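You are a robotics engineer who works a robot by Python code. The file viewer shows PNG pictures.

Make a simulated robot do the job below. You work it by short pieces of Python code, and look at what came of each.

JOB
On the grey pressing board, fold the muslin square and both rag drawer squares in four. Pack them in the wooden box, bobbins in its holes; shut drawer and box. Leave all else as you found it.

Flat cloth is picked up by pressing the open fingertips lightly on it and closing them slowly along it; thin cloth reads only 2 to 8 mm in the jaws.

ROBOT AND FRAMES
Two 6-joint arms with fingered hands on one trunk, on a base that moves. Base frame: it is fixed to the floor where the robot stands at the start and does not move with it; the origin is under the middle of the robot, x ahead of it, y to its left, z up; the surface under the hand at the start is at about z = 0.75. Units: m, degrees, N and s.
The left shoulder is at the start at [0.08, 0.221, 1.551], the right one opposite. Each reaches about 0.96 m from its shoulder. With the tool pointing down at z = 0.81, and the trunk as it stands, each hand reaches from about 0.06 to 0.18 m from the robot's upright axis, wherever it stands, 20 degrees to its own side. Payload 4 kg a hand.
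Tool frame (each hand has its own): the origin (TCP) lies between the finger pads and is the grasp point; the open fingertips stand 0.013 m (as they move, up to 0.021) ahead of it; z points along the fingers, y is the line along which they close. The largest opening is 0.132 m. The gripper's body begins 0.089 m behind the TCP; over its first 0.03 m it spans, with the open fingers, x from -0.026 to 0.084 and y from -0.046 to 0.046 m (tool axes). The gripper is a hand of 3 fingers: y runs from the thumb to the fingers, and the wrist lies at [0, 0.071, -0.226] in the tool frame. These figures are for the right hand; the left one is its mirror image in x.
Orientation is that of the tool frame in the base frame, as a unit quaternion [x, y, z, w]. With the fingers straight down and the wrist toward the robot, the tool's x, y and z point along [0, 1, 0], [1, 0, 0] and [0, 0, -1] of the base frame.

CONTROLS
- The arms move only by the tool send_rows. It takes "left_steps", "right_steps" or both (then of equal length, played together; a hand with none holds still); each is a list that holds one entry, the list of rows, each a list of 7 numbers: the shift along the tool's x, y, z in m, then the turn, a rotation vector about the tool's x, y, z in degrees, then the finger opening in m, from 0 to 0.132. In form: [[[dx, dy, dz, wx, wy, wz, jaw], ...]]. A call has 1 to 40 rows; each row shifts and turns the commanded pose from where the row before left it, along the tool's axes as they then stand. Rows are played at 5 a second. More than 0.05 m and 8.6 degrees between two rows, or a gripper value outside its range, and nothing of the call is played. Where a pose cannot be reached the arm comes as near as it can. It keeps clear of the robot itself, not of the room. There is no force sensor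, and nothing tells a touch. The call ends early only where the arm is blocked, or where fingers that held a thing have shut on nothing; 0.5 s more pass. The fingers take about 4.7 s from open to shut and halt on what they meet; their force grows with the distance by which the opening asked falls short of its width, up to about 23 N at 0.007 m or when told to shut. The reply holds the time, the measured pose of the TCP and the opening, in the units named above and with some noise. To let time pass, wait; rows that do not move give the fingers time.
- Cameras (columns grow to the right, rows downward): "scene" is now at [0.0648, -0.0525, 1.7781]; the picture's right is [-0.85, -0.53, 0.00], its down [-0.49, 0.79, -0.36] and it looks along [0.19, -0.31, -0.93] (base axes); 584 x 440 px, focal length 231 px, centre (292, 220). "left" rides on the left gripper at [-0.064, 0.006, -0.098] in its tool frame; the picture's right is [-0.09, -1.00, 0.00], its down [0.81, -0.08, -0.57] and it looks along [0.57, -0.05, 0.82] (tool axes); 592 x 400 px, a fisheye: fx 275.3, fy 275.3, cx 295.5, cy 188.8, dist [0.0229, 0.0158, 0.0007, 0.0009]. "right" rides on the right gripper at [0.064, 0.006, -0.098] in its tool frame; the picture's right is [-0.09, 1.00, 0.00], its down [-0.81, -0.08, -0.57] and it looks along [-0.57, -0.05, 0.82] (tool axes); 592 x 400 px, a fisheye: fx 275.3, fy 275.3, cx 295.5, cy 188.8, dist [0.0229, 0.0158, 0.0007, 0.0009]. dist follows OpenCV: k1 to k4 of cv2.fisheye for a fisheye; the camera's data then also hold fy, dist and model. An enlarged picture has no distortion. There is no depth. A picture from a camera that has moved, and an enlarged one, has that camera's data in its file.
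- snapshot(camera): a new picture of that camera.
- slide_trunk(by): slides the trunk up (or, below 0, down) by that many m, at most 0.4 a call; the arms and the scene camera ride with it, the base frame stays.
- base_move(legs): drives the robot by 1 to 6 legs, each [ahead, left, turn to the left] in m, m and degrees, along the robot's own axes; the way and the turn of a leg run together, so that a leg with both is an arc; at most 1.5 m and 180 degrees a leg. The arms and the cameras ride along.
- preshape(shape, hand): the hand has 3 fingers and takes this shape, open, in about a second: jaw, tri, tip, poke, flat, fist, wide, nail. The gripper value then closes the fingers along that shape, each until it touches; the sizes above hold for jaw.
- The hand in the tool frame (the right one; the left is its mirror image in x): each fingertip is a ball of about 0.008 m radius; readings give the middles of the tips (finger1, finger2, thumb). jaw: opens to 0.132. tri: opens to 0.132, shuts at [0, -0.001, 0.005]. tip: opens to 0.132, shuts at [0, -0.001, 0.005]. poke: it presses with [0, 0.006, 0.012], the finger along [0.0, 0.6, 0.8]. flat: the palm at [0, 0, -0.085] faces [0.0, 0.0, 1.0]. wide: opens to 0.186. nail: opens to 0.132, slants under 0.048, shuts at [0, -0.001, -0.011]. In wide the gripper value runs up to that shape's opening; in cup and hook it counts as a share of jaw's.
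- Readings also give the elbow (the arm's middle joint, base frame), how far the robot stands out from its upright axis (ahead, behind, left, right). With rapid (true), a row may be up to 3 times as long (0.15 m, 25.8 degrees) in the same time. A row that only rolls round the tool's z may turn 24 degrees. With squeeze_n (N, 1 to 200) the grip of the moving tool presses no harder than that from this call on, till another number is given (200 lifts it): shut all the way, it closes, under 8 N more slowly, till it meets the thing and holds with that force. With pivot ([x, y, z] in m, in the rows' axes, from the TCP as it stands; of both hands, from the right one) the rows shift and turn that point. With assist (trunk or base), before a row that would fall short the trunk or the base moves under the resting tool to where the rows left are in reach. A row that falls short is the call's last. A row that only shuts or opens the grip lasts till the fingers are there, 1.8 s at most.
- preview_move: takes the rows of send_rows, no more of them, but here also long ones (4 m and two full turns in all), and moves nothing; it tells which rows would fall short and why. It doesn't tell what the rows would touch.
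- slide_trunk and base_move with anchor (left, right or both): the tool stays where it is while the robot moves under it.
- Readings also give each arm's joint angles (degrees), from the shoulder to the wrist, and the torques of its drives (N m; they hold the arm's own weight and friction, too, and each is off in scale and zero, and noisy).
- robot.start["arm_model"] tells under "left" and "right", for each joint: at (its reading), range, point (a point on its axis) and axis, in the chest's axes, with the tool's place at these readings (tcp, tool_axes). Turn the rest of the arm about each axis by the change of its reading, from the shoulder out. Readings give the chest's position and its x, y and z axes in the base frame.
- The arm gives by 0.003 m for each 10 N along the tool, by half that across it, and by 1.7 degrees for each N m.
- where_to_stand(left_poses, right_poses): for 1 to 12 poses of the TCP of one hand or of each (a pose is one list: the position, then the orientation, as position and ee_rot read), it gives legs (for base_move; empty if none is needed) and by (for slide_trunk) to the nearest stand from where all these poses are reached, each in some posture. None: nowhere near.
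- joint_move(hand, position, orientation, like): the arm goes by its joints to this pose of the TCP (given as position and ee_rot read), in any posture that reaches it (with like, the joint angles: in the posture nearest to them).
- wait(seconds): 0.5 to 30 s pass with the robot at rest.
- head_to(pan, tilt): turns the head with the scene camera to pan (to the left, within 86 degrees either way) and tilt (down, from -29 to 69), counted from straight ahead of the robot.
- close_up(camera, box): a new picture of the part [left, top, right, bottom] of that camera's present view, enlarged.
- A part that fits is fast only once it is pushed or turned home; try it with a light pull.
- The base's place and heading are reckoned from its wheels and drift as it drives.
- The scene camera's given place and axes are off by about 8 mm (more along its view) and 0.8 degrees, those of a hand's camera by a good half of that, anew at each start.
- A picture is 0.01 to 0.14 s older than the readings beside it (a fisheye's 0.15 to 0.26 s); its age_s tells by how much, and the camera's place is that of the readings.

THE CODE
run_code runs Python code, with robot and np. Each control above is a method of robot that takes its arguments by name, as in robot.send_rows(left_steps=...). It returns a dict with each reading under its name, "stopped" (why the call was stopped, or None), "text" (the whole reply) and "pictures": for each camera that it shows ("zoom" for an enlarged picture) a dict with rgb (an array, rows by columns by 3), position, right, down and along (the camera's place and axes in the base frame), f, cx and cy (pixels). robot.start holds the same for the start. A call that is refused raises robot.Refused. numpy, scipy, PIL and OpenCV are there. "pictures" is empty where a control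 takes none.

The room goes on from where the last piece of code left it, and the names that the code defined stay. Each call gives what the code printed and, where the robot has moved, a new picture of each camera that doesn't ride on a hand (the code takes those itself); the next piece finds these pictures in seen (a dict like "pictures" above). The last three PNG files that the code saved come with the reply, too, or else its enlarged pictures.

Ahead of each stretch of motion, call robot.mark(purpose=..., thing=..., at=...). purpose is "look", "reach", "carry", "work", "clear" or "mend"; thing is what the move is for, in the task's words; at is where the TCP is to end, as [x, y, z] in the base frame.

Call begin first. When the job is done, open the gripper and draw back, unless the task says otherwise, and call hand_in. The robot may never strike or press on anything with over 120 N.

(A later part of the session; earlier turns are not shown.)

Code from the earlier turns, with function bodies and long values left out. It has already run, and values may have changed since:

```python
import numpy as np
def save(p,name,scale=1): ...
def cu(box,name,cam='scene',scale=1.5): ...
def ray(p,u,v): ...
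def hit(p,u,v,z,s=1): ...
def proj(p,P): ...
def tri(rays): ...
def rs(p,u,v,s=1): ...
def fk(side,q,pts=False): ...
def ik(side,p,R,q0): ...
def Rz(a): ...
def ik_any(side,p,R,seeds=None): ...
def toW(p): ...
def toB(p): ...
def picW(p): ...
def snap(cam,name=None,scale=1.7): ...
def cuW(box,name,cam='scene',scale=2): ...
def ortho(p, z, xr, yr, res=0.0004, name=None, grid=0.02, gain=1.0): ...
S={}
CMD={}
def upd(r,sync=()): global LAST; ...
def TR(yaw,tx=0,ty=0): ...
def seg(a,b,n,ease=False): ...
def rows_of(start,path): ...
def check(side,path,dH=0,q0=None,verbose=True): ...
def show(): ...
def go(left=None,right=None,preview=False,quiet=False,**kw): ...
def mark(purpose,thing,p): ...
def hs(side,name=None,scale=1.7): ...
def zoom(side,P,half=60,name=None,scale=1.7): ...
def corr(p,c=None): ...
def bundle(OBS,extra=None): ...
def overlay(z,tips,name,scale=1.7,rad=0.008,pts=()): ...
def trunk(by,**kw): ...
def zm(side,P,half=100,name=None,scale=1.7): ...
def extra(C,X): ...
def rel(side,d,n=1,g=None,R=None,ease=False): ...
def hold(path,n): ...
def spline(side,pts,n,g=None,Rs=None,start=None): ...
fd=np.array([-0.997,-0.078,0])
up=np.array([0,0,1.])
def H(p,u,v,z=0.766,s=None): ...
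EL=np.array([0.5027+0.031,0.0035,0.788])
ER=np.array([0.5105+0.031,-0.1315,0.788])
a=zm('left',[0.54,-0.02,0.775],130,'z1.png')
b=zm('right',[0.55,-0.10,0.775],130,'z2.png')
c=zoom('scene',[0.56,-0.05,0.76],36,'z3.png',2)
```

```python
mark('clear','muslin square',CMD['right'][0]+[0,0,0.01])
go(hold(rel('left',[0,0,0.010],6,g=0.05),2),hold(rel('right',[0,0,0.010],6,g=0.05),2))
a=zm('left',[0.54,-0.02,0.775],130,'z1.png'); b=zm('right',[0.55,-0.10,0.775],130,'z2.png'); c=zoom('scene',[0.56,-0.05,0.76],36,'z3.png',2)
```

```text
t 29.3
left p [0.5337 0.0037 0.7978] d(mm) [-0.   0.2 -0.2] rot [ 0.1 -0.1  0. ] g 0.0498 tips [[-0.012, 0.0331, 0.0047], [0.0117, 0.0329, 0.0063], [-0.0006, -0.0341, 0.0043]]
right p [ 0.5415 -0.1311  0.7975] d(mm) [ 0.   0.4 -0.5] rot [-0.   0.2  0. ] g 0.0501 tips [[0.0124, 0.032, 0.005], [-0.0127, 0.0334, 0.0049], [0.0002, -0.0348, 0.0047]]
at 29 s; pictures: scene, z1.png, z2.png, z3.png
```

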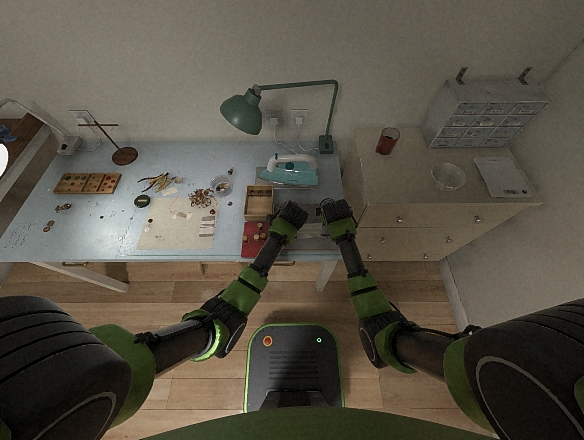

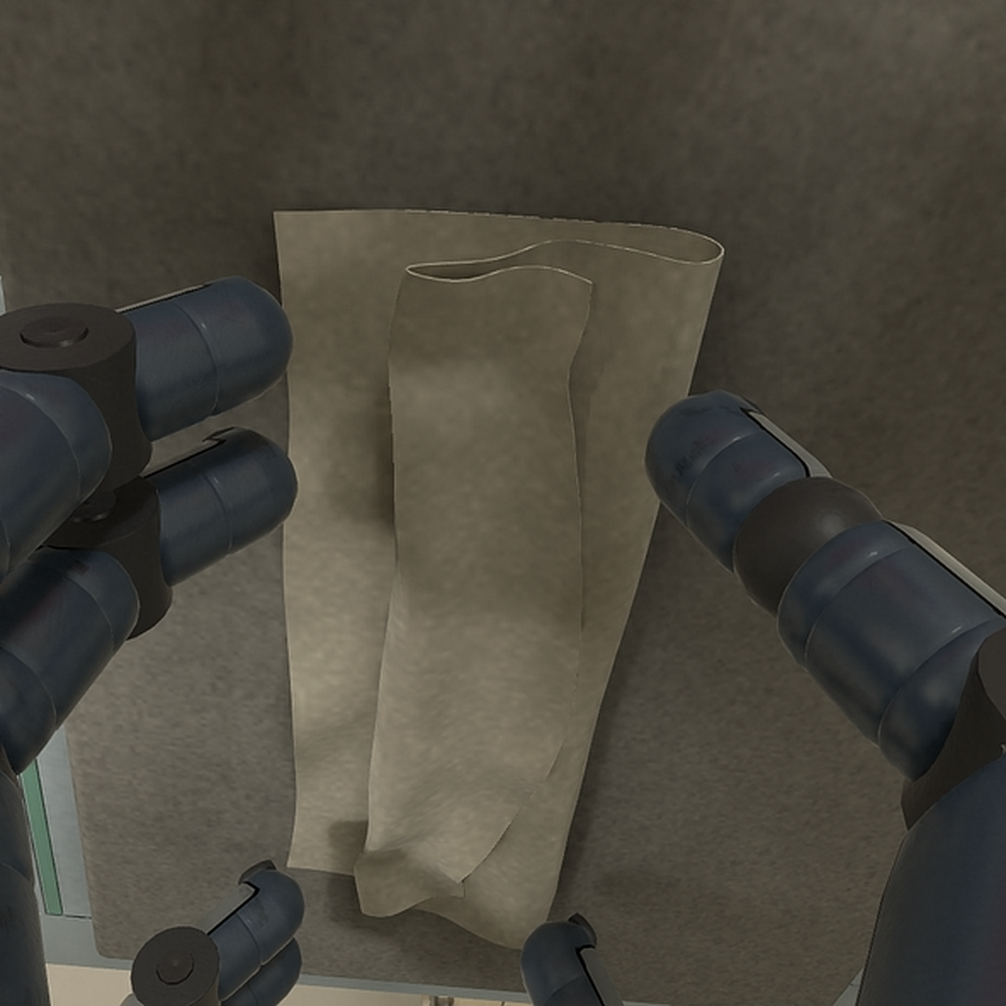

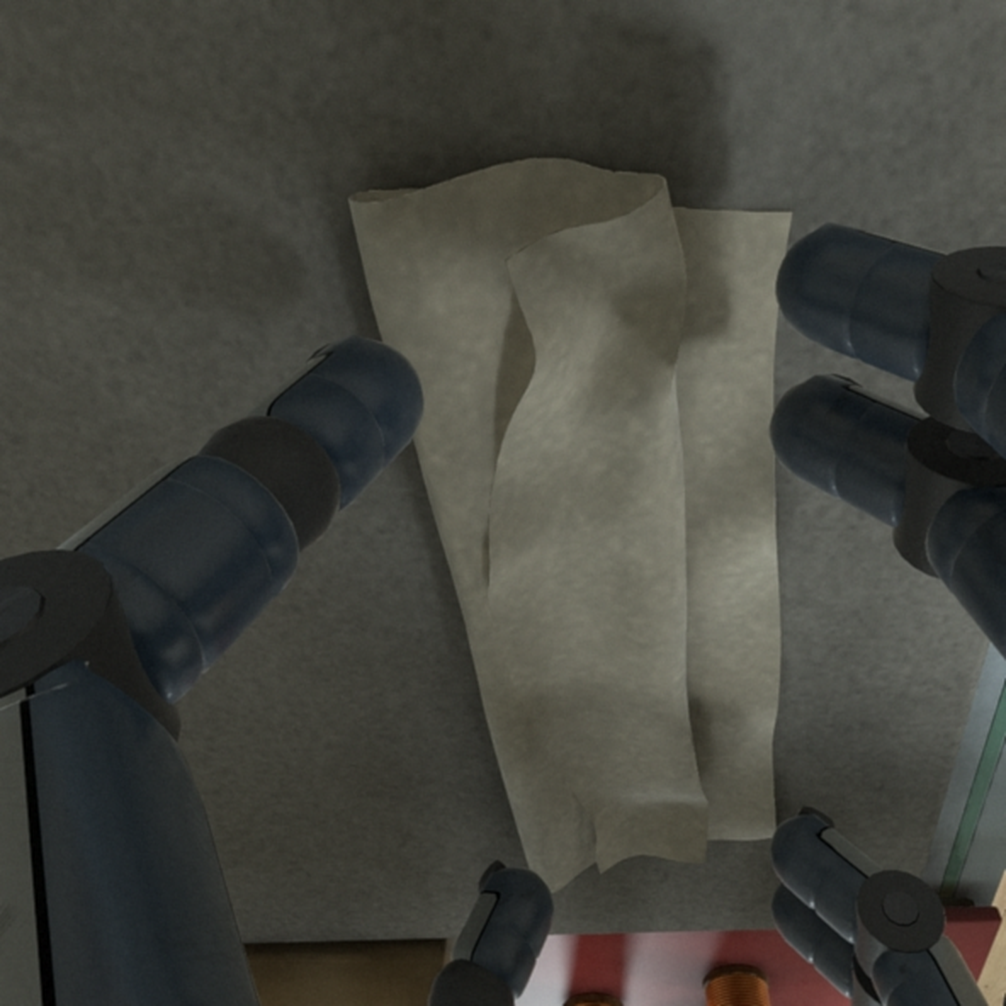

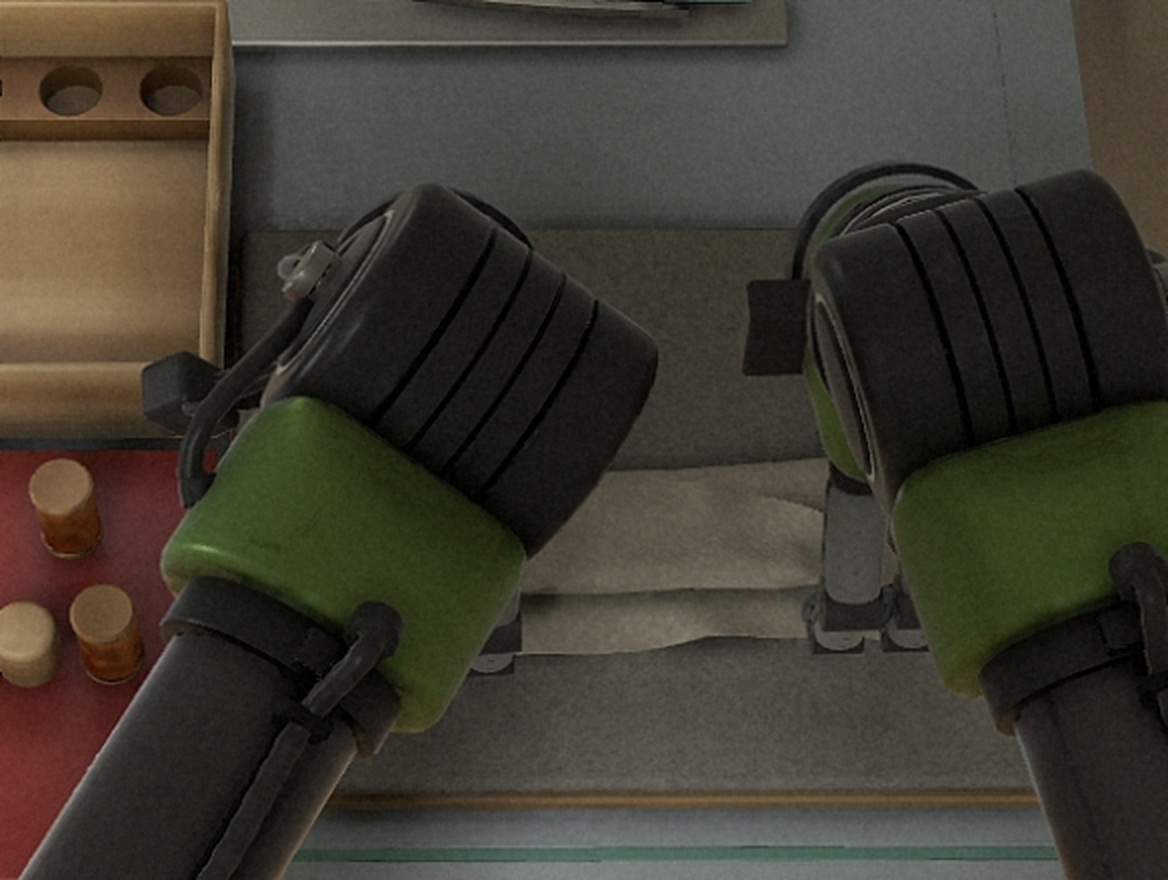

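```python
def T2(p,uv,q,uv2):
    s1=2 if p['cam']=='scene' else 1.7; s2=2 if q['cam']=='scene' else 1.7
    X,e=tri([rs(corr(p),*uv,s1),rs(corr(q),*uv2,s2)]); return X,round(e[0]*1000,1)
print('flap corner L',T2(a,(592,283),b,(603,872)))
print('flap corner R',T2(a,(464,884),b,(507,262)))
print('apex L',T2(a,(406,269),b,(705,862)))
print('apex R',T2(a,(364,914),b,(664,177)))
print('FL',T2(a,(274,212),b,(775,838)),'FR',T2(a,(288,865),b,(792,212)))
print('foldL',T2(a,(723,250),b,(548,890)),'foldR',T2(a,(530,945),b,(349,199)))
ortho(corr(a),0.773,(0.48,0.60),(-0.18,0.05),0.00025,'o1.png',grid=0.01,gain=1.4); ortho(corr(b),0.773,(0.48,0.60),(-0.18,0.05),0.00025,'o2.png',grid=0.01,gain=1.4)
z=zm('left',[0.54,0.018,0.772],45,'z1.png')
```

```text
flap corner L (array([0.5483, 0.0216, 0.7755]), 0.3)
flap corner R (array([ 0.5541, -0.14  ,  0.7699]), 0.5)
apex L (array([0.5225, 0.0194, 0.7752]), 0.7)
apex R (array([ 0.5304, -0.1523,  0.7727]), 0.2)
FL (array([0.5033, 0.022 , 0.7682]), 1.2) FR (array([ 0.5104, -0.1434,  0.7668]), 0.4)
foldL (array([0.5638, 0.0293, 0.7757]), 0.8) foldR (array([ 0.5738, -0.1541,  0.7765]), 1.1)
at 29 s; pictures: o1.png, o2.png, z1.png
```

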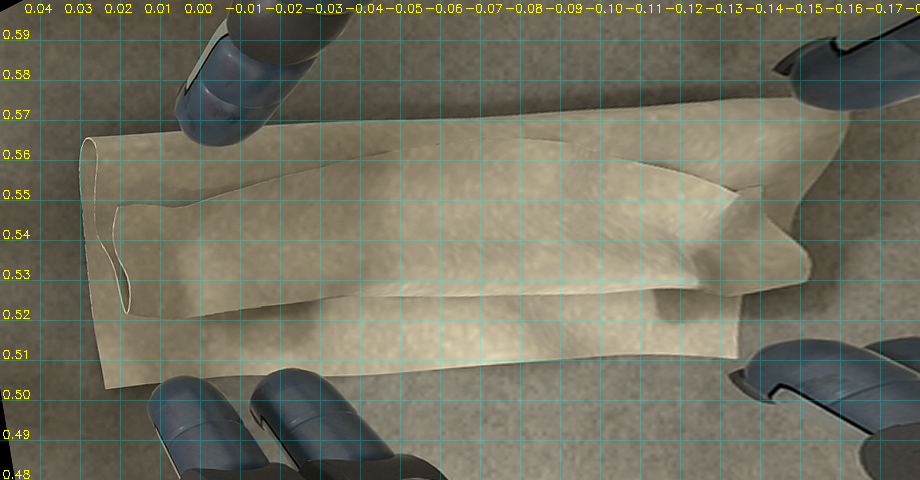

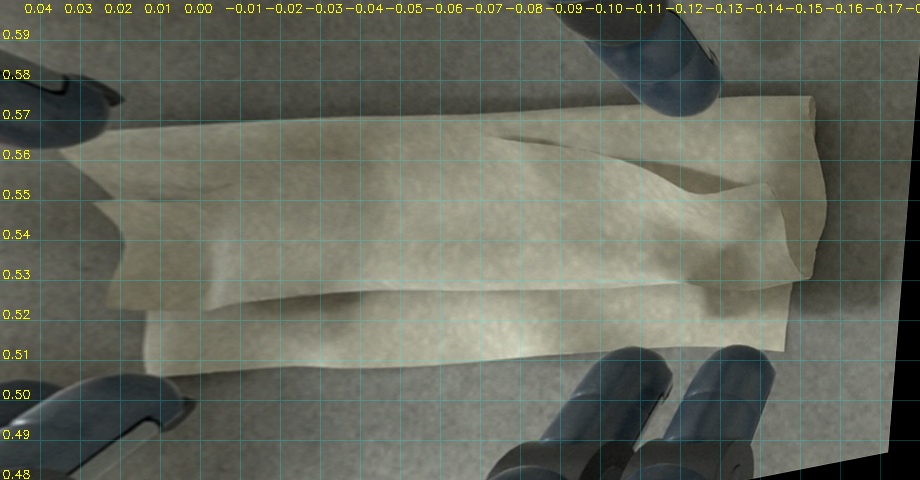

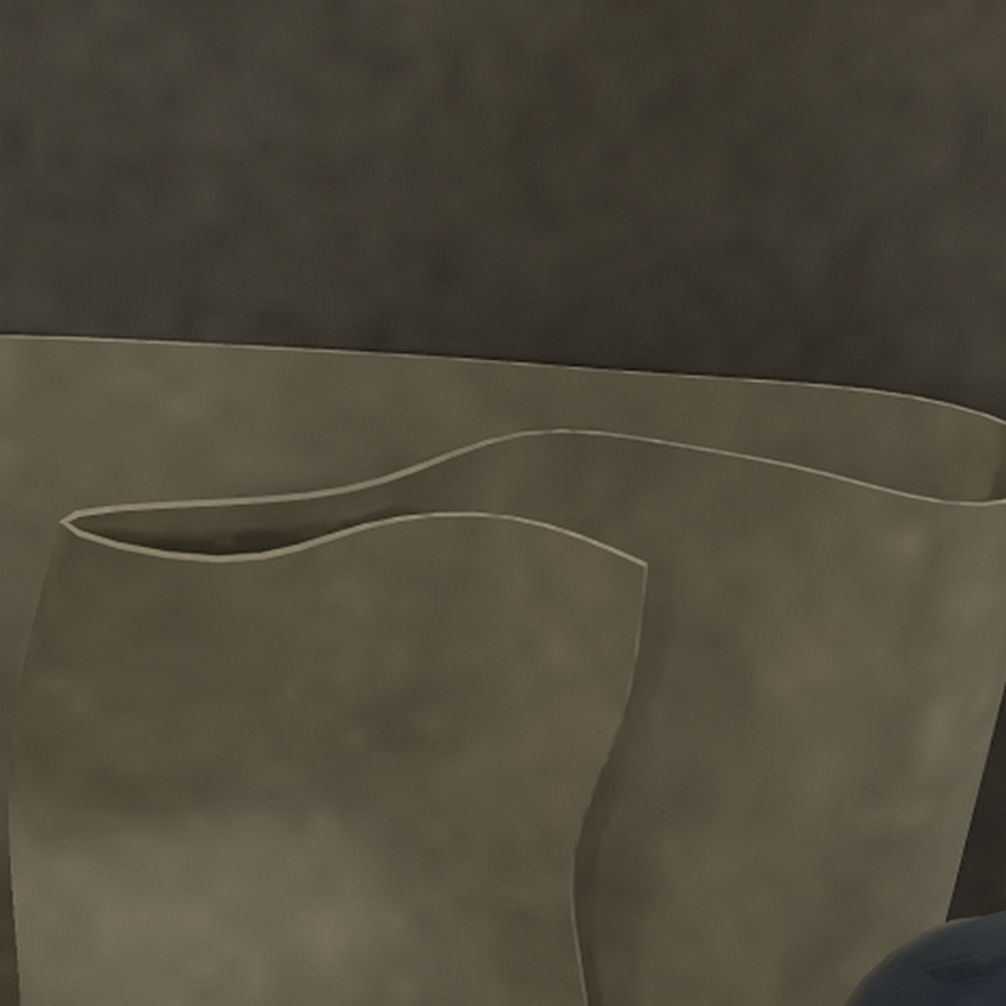

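```python
AL=np.array([0.511,0.001,0.7845]); AR=np.array([0.514,-0.129,0.7845])
mark('mend','muslin square',AR+fd*0.04)
Lp=spline('left',[AL+[0.006,0,0.008],AL],4); Rp=spline('right',[AR+[0.006,0,0.008],AR],4)
Lp+=seg(Lp[-1],(AL+fd*0.018,Lp[-1][1],0.05),5); Rp+=seg(Rp[-1],(AR+fd*0.018,Rp[-1][1],0.05),5)
go(Lp,Rp)
print(S['left']['tau'],S['right']['tau'])
a=zm('left',[0.53,-0.02,0.775],110,'z1.png'); b=zm('right',[0.53,-0.10,0.775],110,'z2.png')
```

```text
t 31.4
left p [0.4934 0.0006 0.784 ] d(mm) [ 0.3  1.  -0.5] rot [ 0.1 -0.2  0.1] g 0.0498 tips [[-0.012, 0.0331, 0.0047], [0.0117, 0.0329, 0.0063], [-0.0006, -0.0341, 0.0043]]
right p [ 0.496  -0.1294  0.7839] d(mm) [-0.1  1.  -0.6] rot [-0.1  0.1  0. ] g 0.0501 tips [[0.0124, 0.032, 0.005], [-0.0127, 0.0334, 0.0049], [0.0002, -0.0348, 0.0047]]
[-0.19 10.71 -0.02  4.82 -0.32  0.29 -0.01] [ 0.12  7.19  0.05  8.29 -0.12  0.54 -0.02]
at 31 s; pictures: scene, z1.png, z2.png
```

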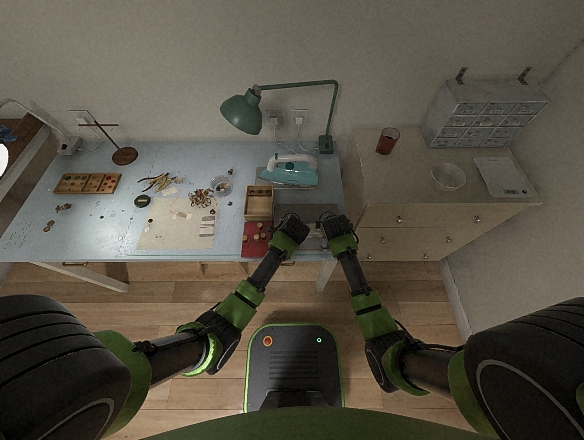

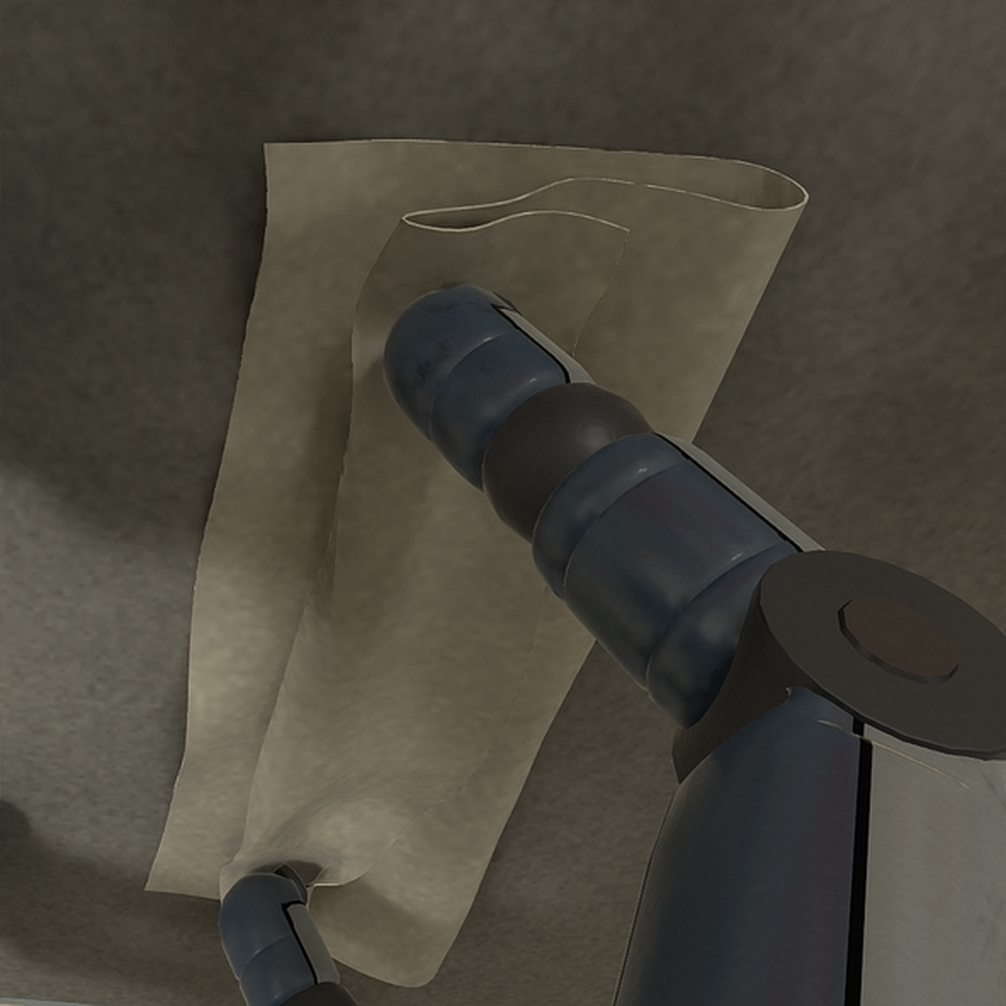

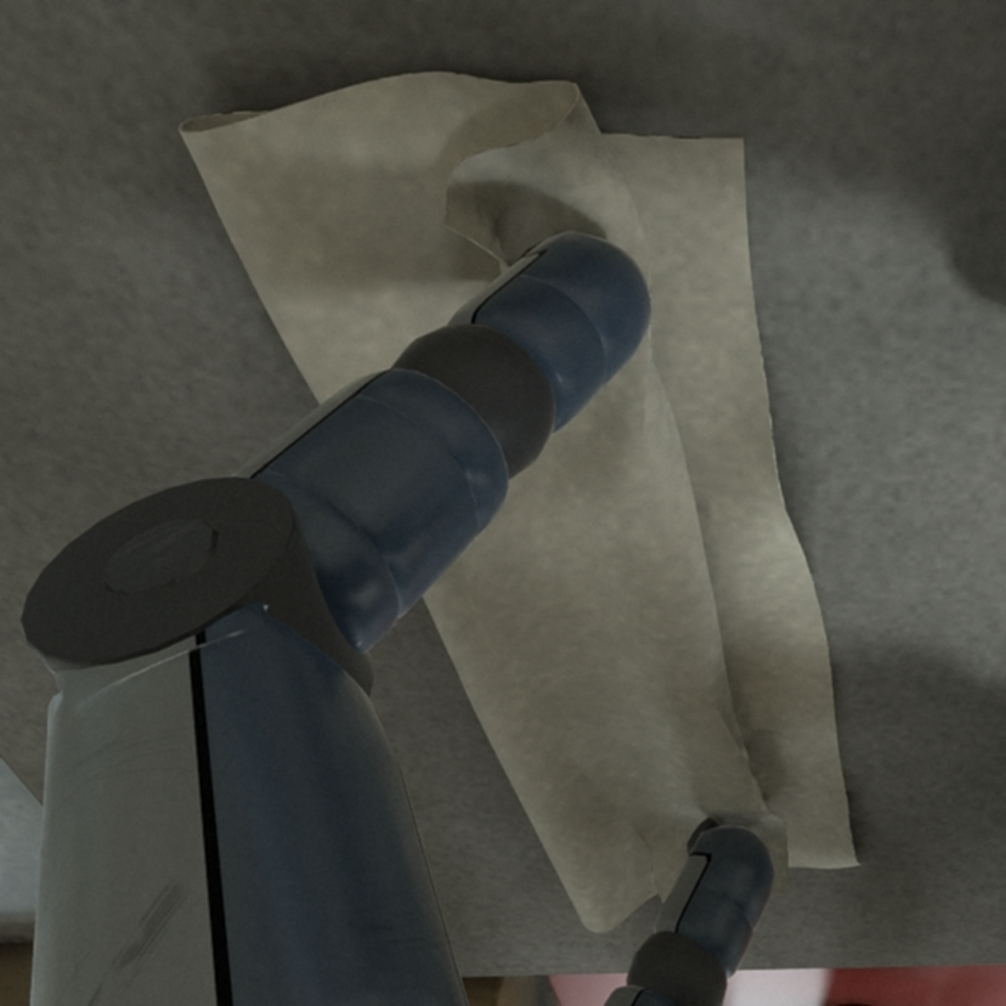

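```python
AL=np.array([0.511,0.001,0.781]); AR=np.array([0.512,-0.125,0.781])
mark('mend','muslin square',AR+fd*0.04)
Lp=spline('left',[AL+[-0.014,0,0.010],AL+[-0.003,0,0.009],AL],6); Rp=spline('right',[AR+[-0.014,-0.002,0.010],AR+[-0.003,0,0.009],AR],6)
go(hold(Lp,1),hold(Rp,1)); print(S['left']['tau'],S['right']['tau'])
a=zm('left',[0.53,-0.02,0.775],110,'z1.png'); b=zm('right',[0.53,-0.10,0.775],110,'z2.png')
```

```text
t 33.0
left p [0.5114 0.0016 0.7814] d(mm) [0.4 0.6 0.4] rot [ 0.1 -0.2  0.1] g 0.0498 tips [[-0.012, 0.0331, 0.0047], [0.0117, 0.0329, 0.0063], [-0.0006, -0.0341, 0.0043]]
right p [ 0.5125 -0.1243  0.7813] d(mm) [0.5 0.7 0.3] rot [ 0. -0.  0.] g 0.0501 tips [[0.0124, 0.032, 0.005], [-0.0127, 0.0334, 0.0049], [0.0002, -0.0348, 0.0047]]
[-0.11 11.13 -0.07  4.14 -0.34  0.41  0.  ] [ 0.04  7.02  0.09  6.99 -0.18  0.48 -0.01]
at 33 s; pictures: scene, z1.png, z2.png
```

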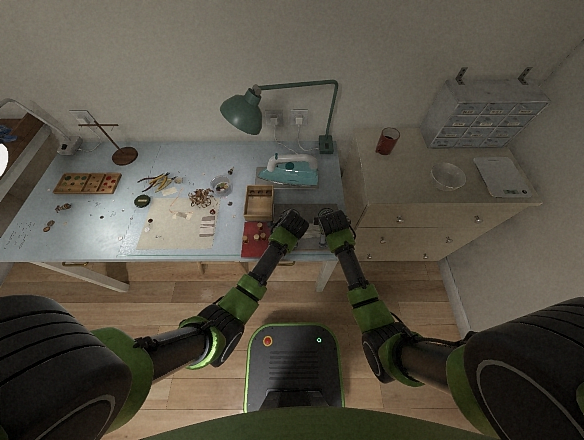

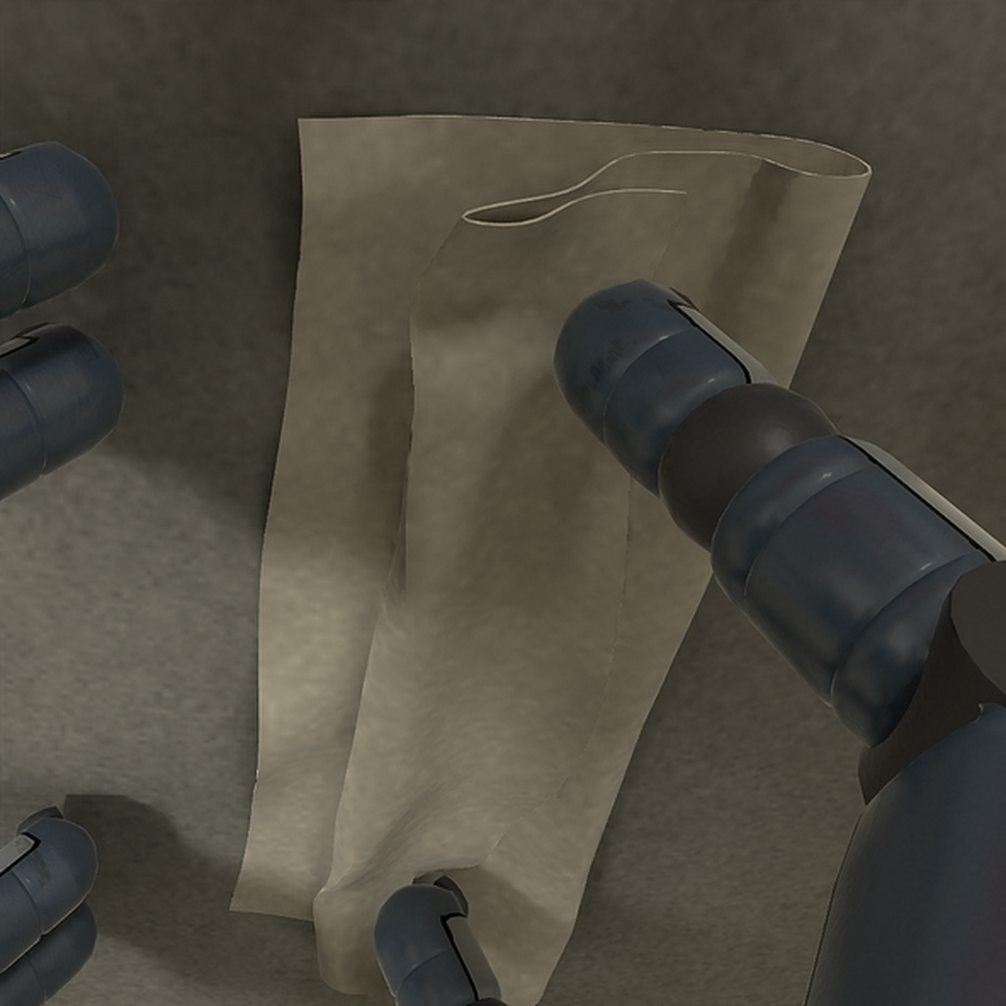

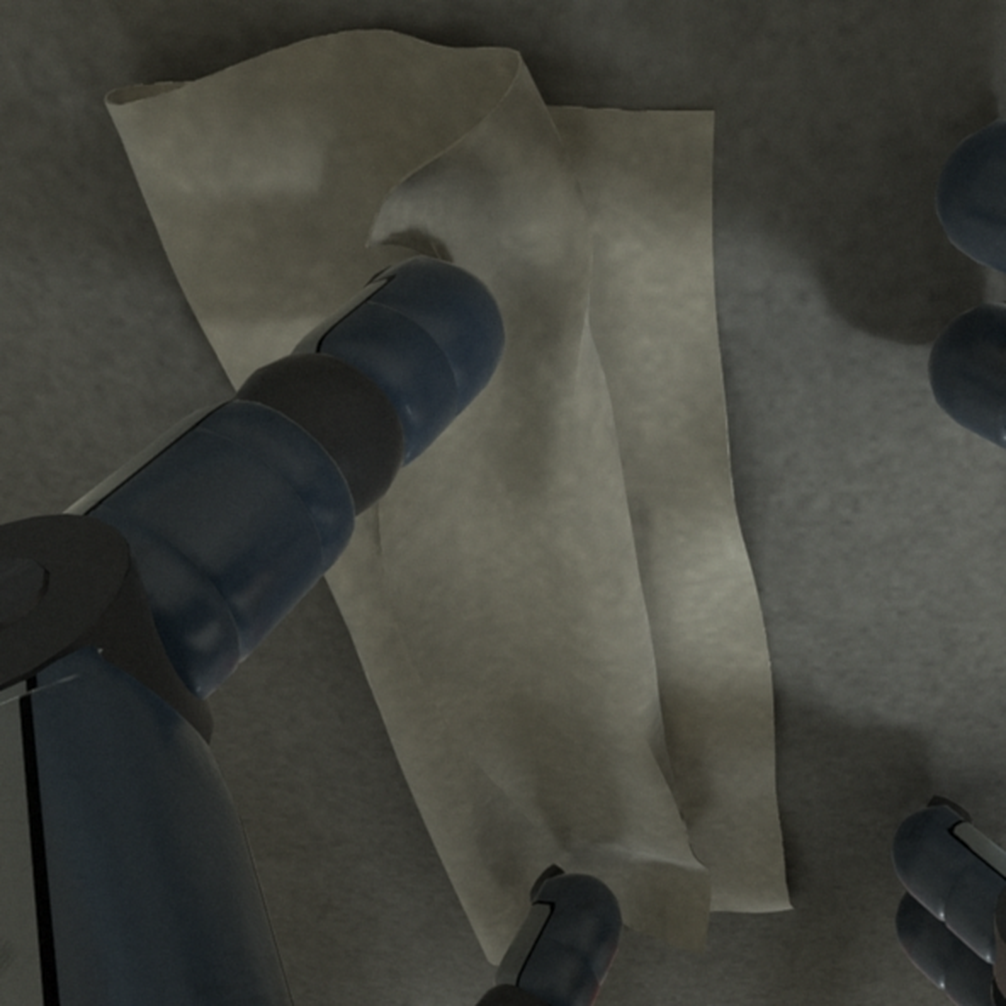

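```python
go(rel('left',fd*0.002-up*0.001,1)+seg((AL+fd*0.002-up*0.001,CMD['left'][1],.05),(AL+fd*0.016-up*0.001,CMD['left'][1],.05),4),
   rel('right',fd*0.002-up*0.001,1)+seg((AR+fd*0.002-up*0.001,CMD['right'][1],.05),(AR+fd*0.016-up*0.001,CMD['right'][1],.05),4))
a=zm('left',[0.525,-0.02,0.775],110,'z1.png'); b=zm('right',[0.525,-0.10,0.775],110,'z2.png')
```

```text
t 34.4
left p [0.4959 0.0004 0.781 ] d(mm) [0.9 0.6 1. ] rot [ 0.1 -0.6  0.1] g 0.0507 tips [[-0.012, 0.0331, 0.0047], [0.0117, 0.0329, 0.0063], [-0.0001, -0.0346, 0.0045]]
right p [ 0.4972 -0.1255  0.7811] d(mm) [1.1 0.7 1.1] rot [ 0.  -0.3  0. ] g 0.0504 tips [[0.0124, 0.032, 0.005], [-0.0127, 0.0334, 0.0049], [0.0002, -0.0348, 0.0047]]
at 34 s; pictures: scene, z1.png, z2.png
```

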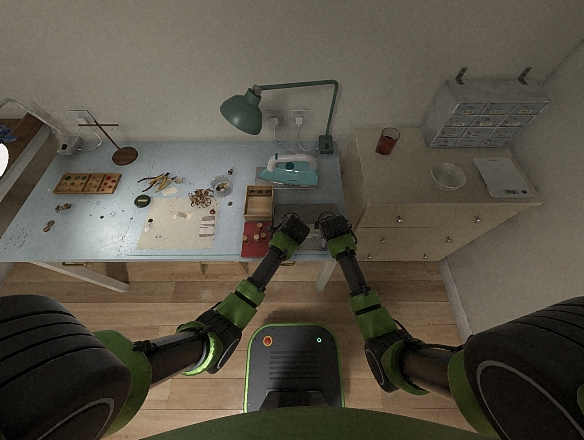

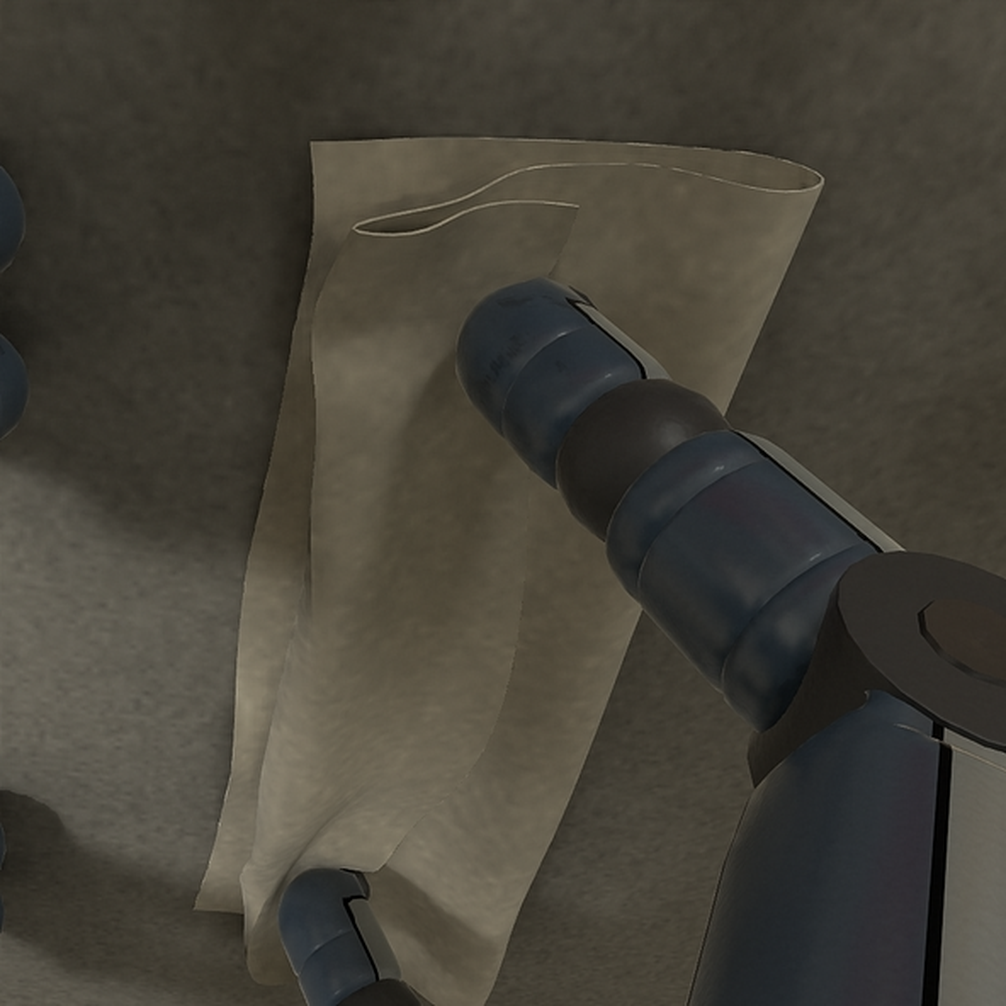

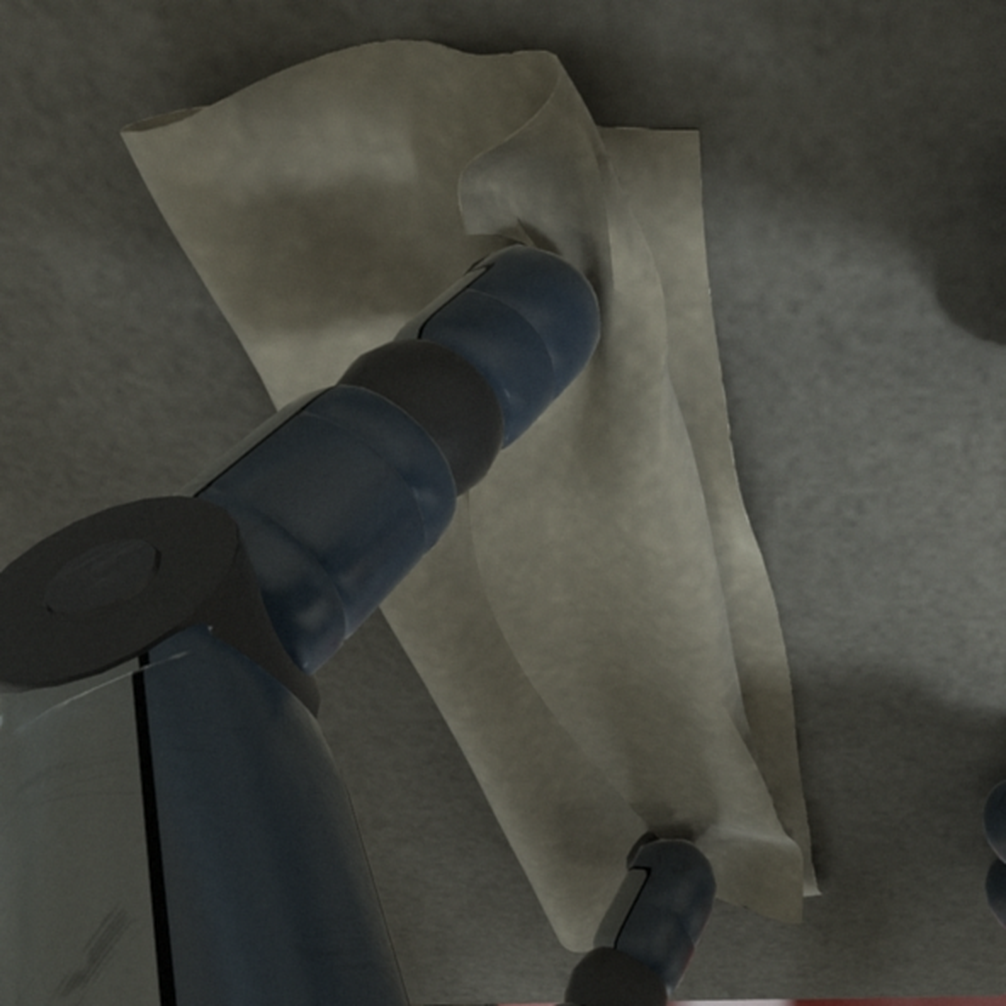

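```python
def pivot_path(side,tc,d,R1,n,g=None,start=None):
    c=start or CMD[side]; tc=np.array(tc,float); P=c[0]+c[1]@tc
    out=seg((P,c[1],c[2]),(P+np.array(d,float),R1,c[2] if g is None else g),n)
    return [(p-R@tc,R,gg) for p,R,gg in out]
tc=[0,-0.0345,0.0155]
mark('mend','muslin square',CMD['right'][0]-fd*0.075)
paths=[]
for s,yaw in(('left',-176),('right',181)):
    p1=pivot_path(s,tc,-fd*0.010,TR(yaw,0,6),3)
    p1+=pivot_path(s,tc,-fd*0.060,TR(yaw,0,6),9,start=p1[-1]); paths.append(p1)
go(*paths)
a=zm('left',[0.57,-0.02,0.775],130,'z1.png'); b=zm('right',[0.57,-0.10,0.775],130,'z2.png')
```

```text
t 37.4
left p [0.566  0.0064 0.7846] d(mm) [-0.7  1.2  1.1] rot [ 0.2 -0.2 -0.1] g 0.051 tips [[-0.012, 0.0331, 0.0047], [0.0117, 0.0329, 0.0063], [-0.0001, -0.0346, 0.0045]]
right p [ 0.5667 -0.1199  0.7846] d(mm) [-1.   0.8  1.1] rot [ 0.1 -0.4 -0. ] g 0.0493 tips [[0.0124, 0.032, 0.005], [-0.0127, 0.0334, 0.0049], [0.0002, -0.0348, 0.0047]]
at 37 s; pictures: scene, z1.png, z2.png
```

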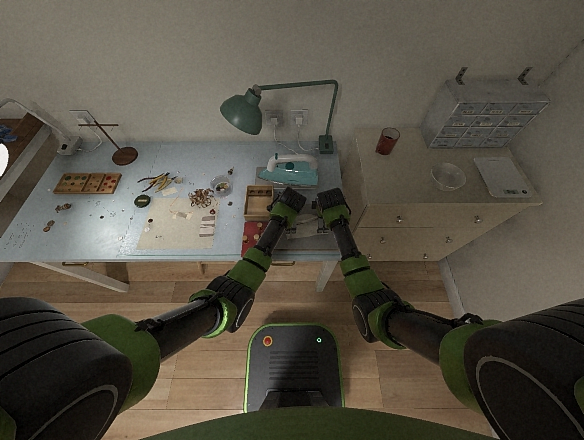

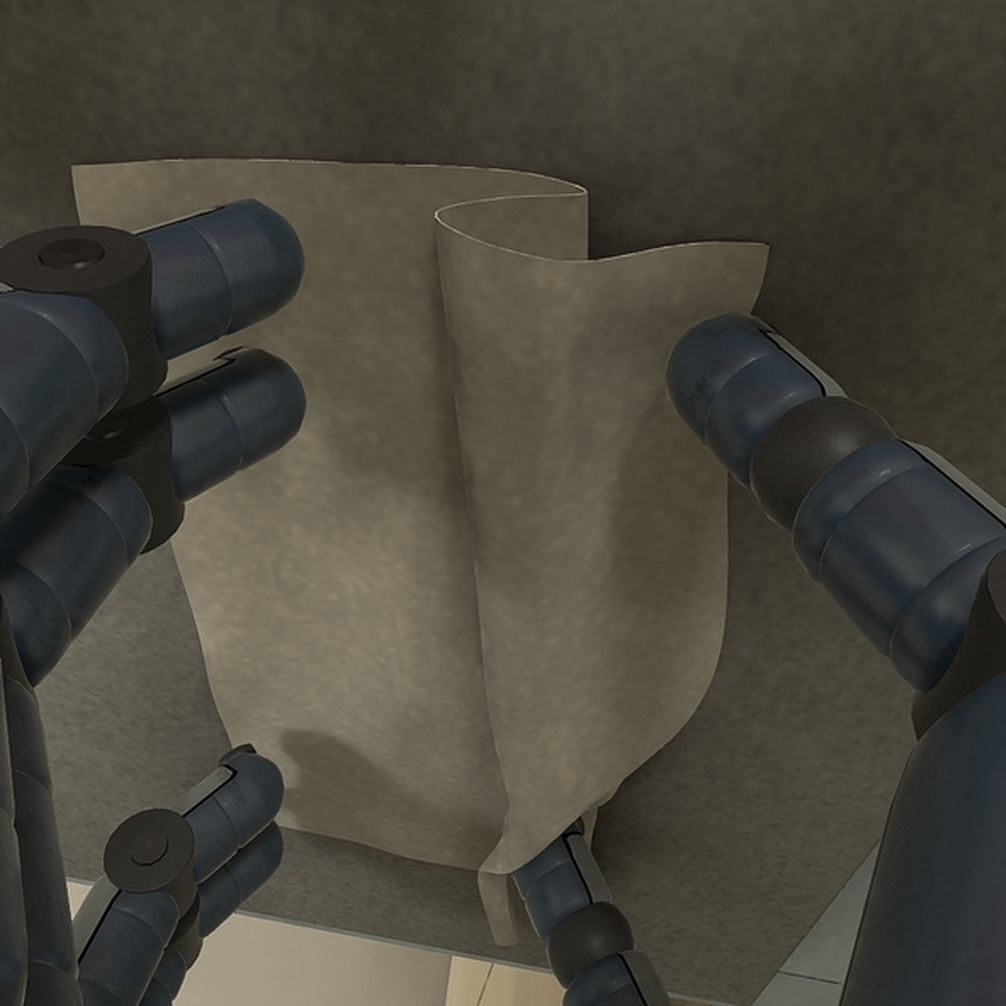

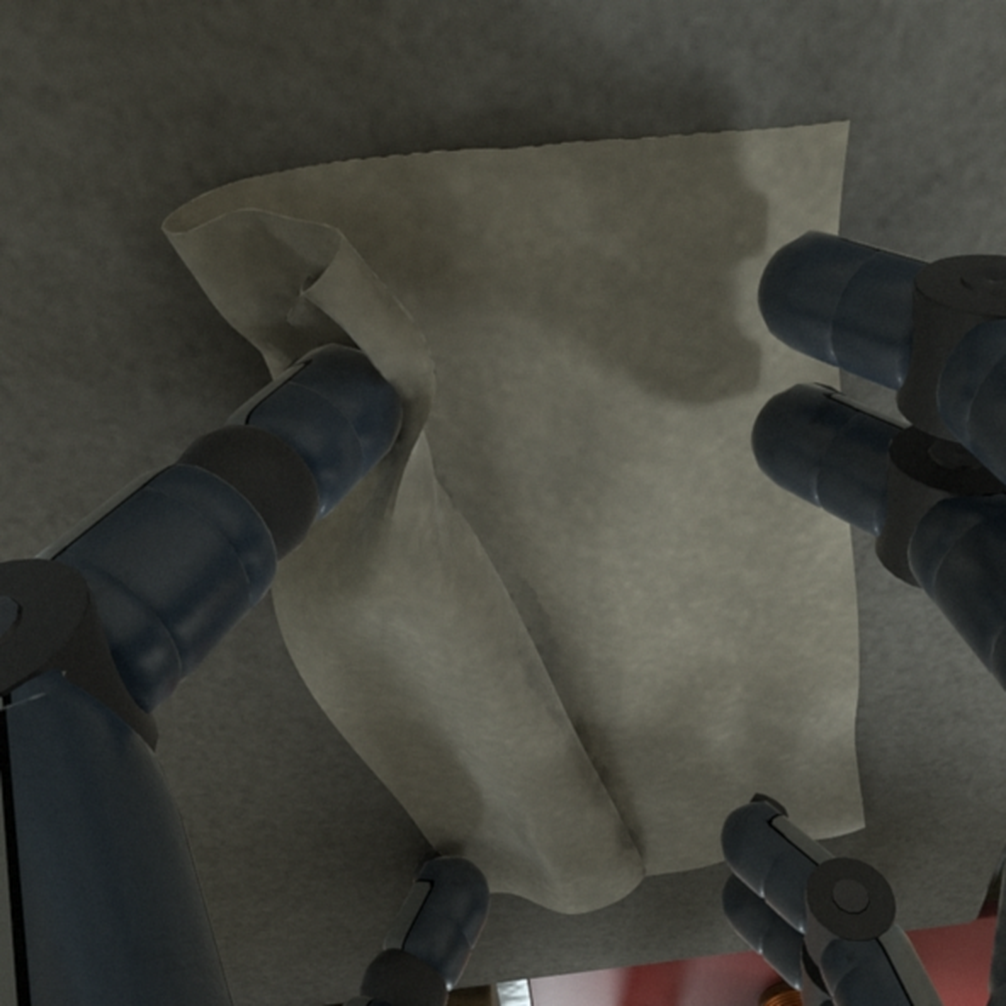

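```python
print('FL',H(a,72,166),'FR',H(b,849,121),'BL',H(a,769,243),'foldR',H(b,163,225,0.769),'apexR',H(b,338,228,0.772))
paths=[]
for s,yaw in(('left',-176),('right',181)):
    p1=pivot_path(s,tc,-up*0.0008,TR(yaw,0,0),3); c=p1[-1]
    p1+=seg(c,(c[0]-fd*0.018,c[1],0.086),8); paths.append(hold(p1,1))
go(*paths)
a=zm('left',[0.58,-0.02,0.775],140,'z1.png'); b=zm('right',[0.58,-0.10,0.775],140,'z2.png')
```

```text
FL [0.5015 0.0169 0.766 ] FR [ 0.5262 -0.1484  0.766 ] BL [0.6014 0.0257 0.766 ] foldR [ 0.6175 -0.1454  0.769 ] apexR [ 0.5949 -0.1436  0.772 ]
t 40.4
left p [0.5818 0.0073 0.78  ] d(mm) [-1.   0.7  0.8] rot [-0.2  0.1  0.1] g 0.0885 tips [[-0.0118, 0.0551, 0.0058], [0.0113, 0.0539, 0.0045], [0.0004, -0.0519, 0.0038]]
right p [ 0.5822 -0.1189  0.7799] d(mm) [-1.6  0.4  0.7] rot [0.2 0.4 0. ] g 0.0907 tips [[0.0122, 0.0545, 0.005], [-0.0119, 0.0551, 0.0055], [-0.0004, -0.0535, 0.0047]]
at 41 s; pictures: scene, z1.png, z2.png
```

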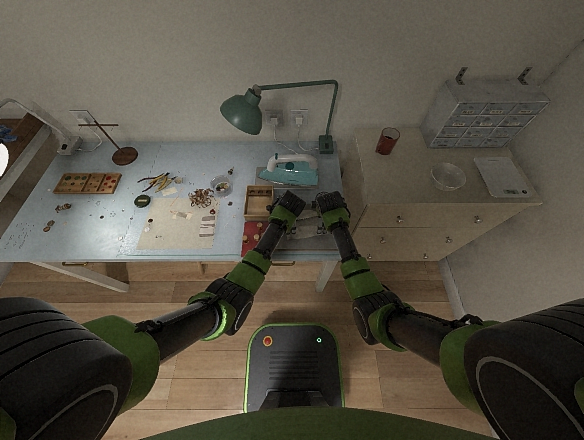

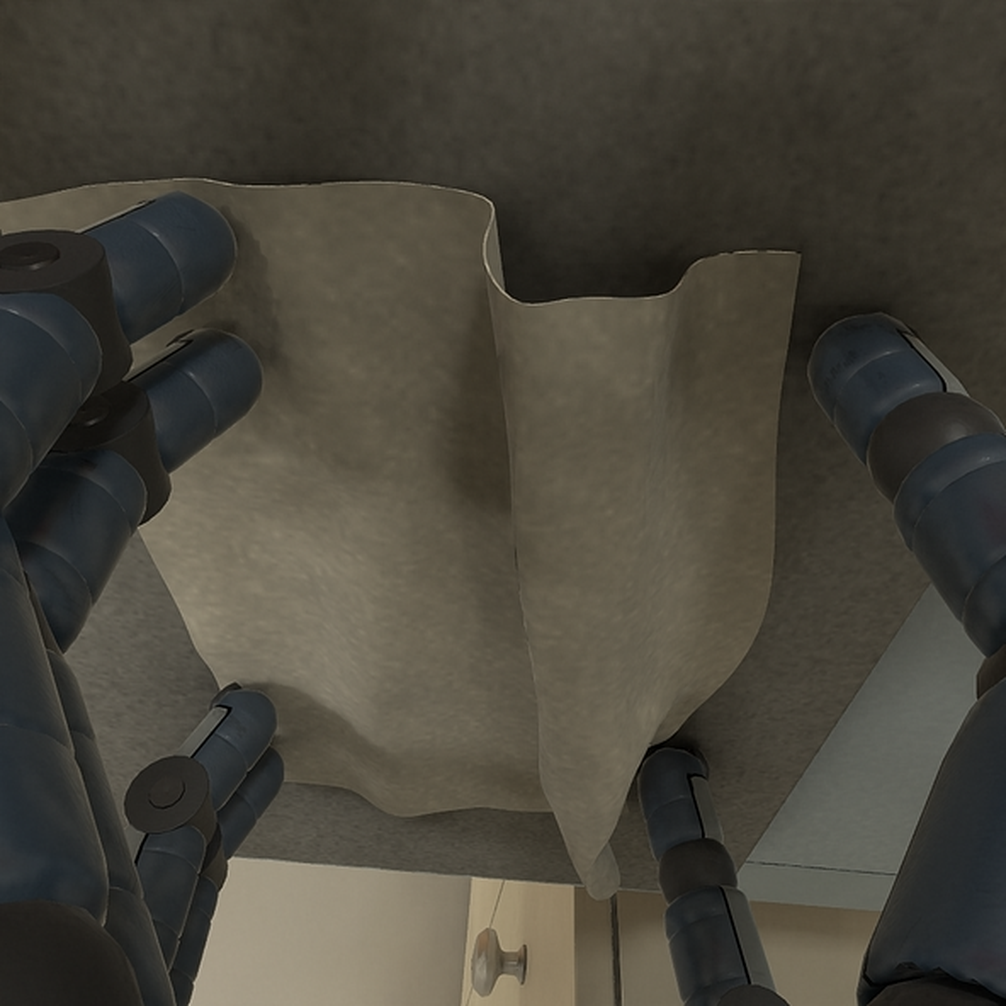

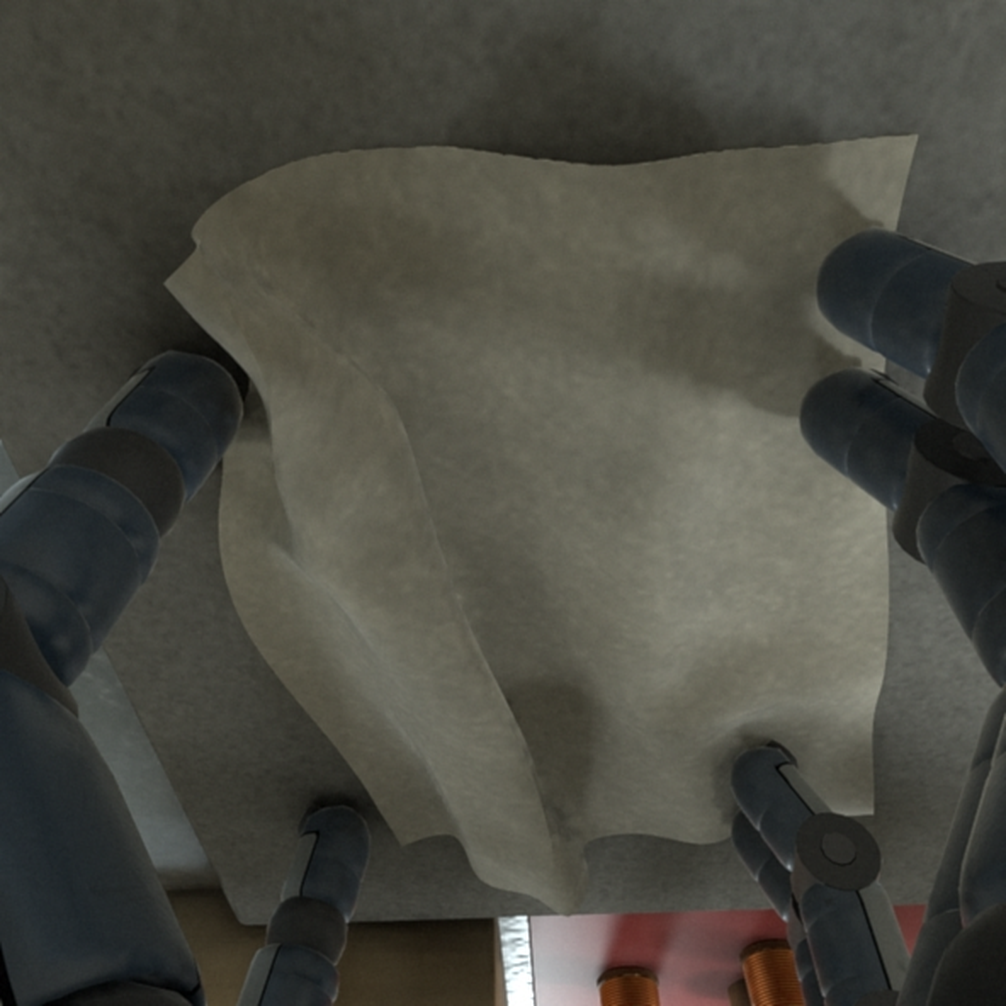

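```python
print('BL',T2(a,(801,254),b,(404,846)),H(a,801,254))
print('BR',H(b,164,283),'FR',H(b,917,134),'FL',H(b,874,814))
print('archL1',T2(a,(515,301),b,(570,914)),'archL2',T2(a,(672,292),b,(478,872)),'base',T2(a,(700,260),b,(455,838)),T2(a,(490,200),b,(590,842)))
ortho(corr(a),0.767,(0.48,0.67),(-0.18,0.05),0.00025,'o1.png',grid=0.01,gain=1.4); ortho(corr(b),0.767,(0.48,0.67),(-0.18,0.05),0.00025,'o2.png',grid=0.01,gain=1.4)
z=zm('right',[0.625,-0.13,0.772],50,'z1.png')
```

```text
BL (array([0.6192, 0.0259, 0.7674]), 0.1) [0.6196 0.0253 0.766 ]
BR [ 0.6349 -0.1357  0.766 ] FR [ 0.5247 -0.1492  0.766 ] FL [0.4977 0.022  0.766 ]
archL1 (array([0.5765, 0.0219, 0.7876]), 0.7) archL2 (array([0.5989, 0.0212, 0.7772]), 0.4) base (array([0.6046, 0.0223, 0.7675]), 0.8) (array([0.5704, 0.0269, 0.7677]), 0.1)
at 41 s; pictures: o1.png, o2.png, z1.png
```

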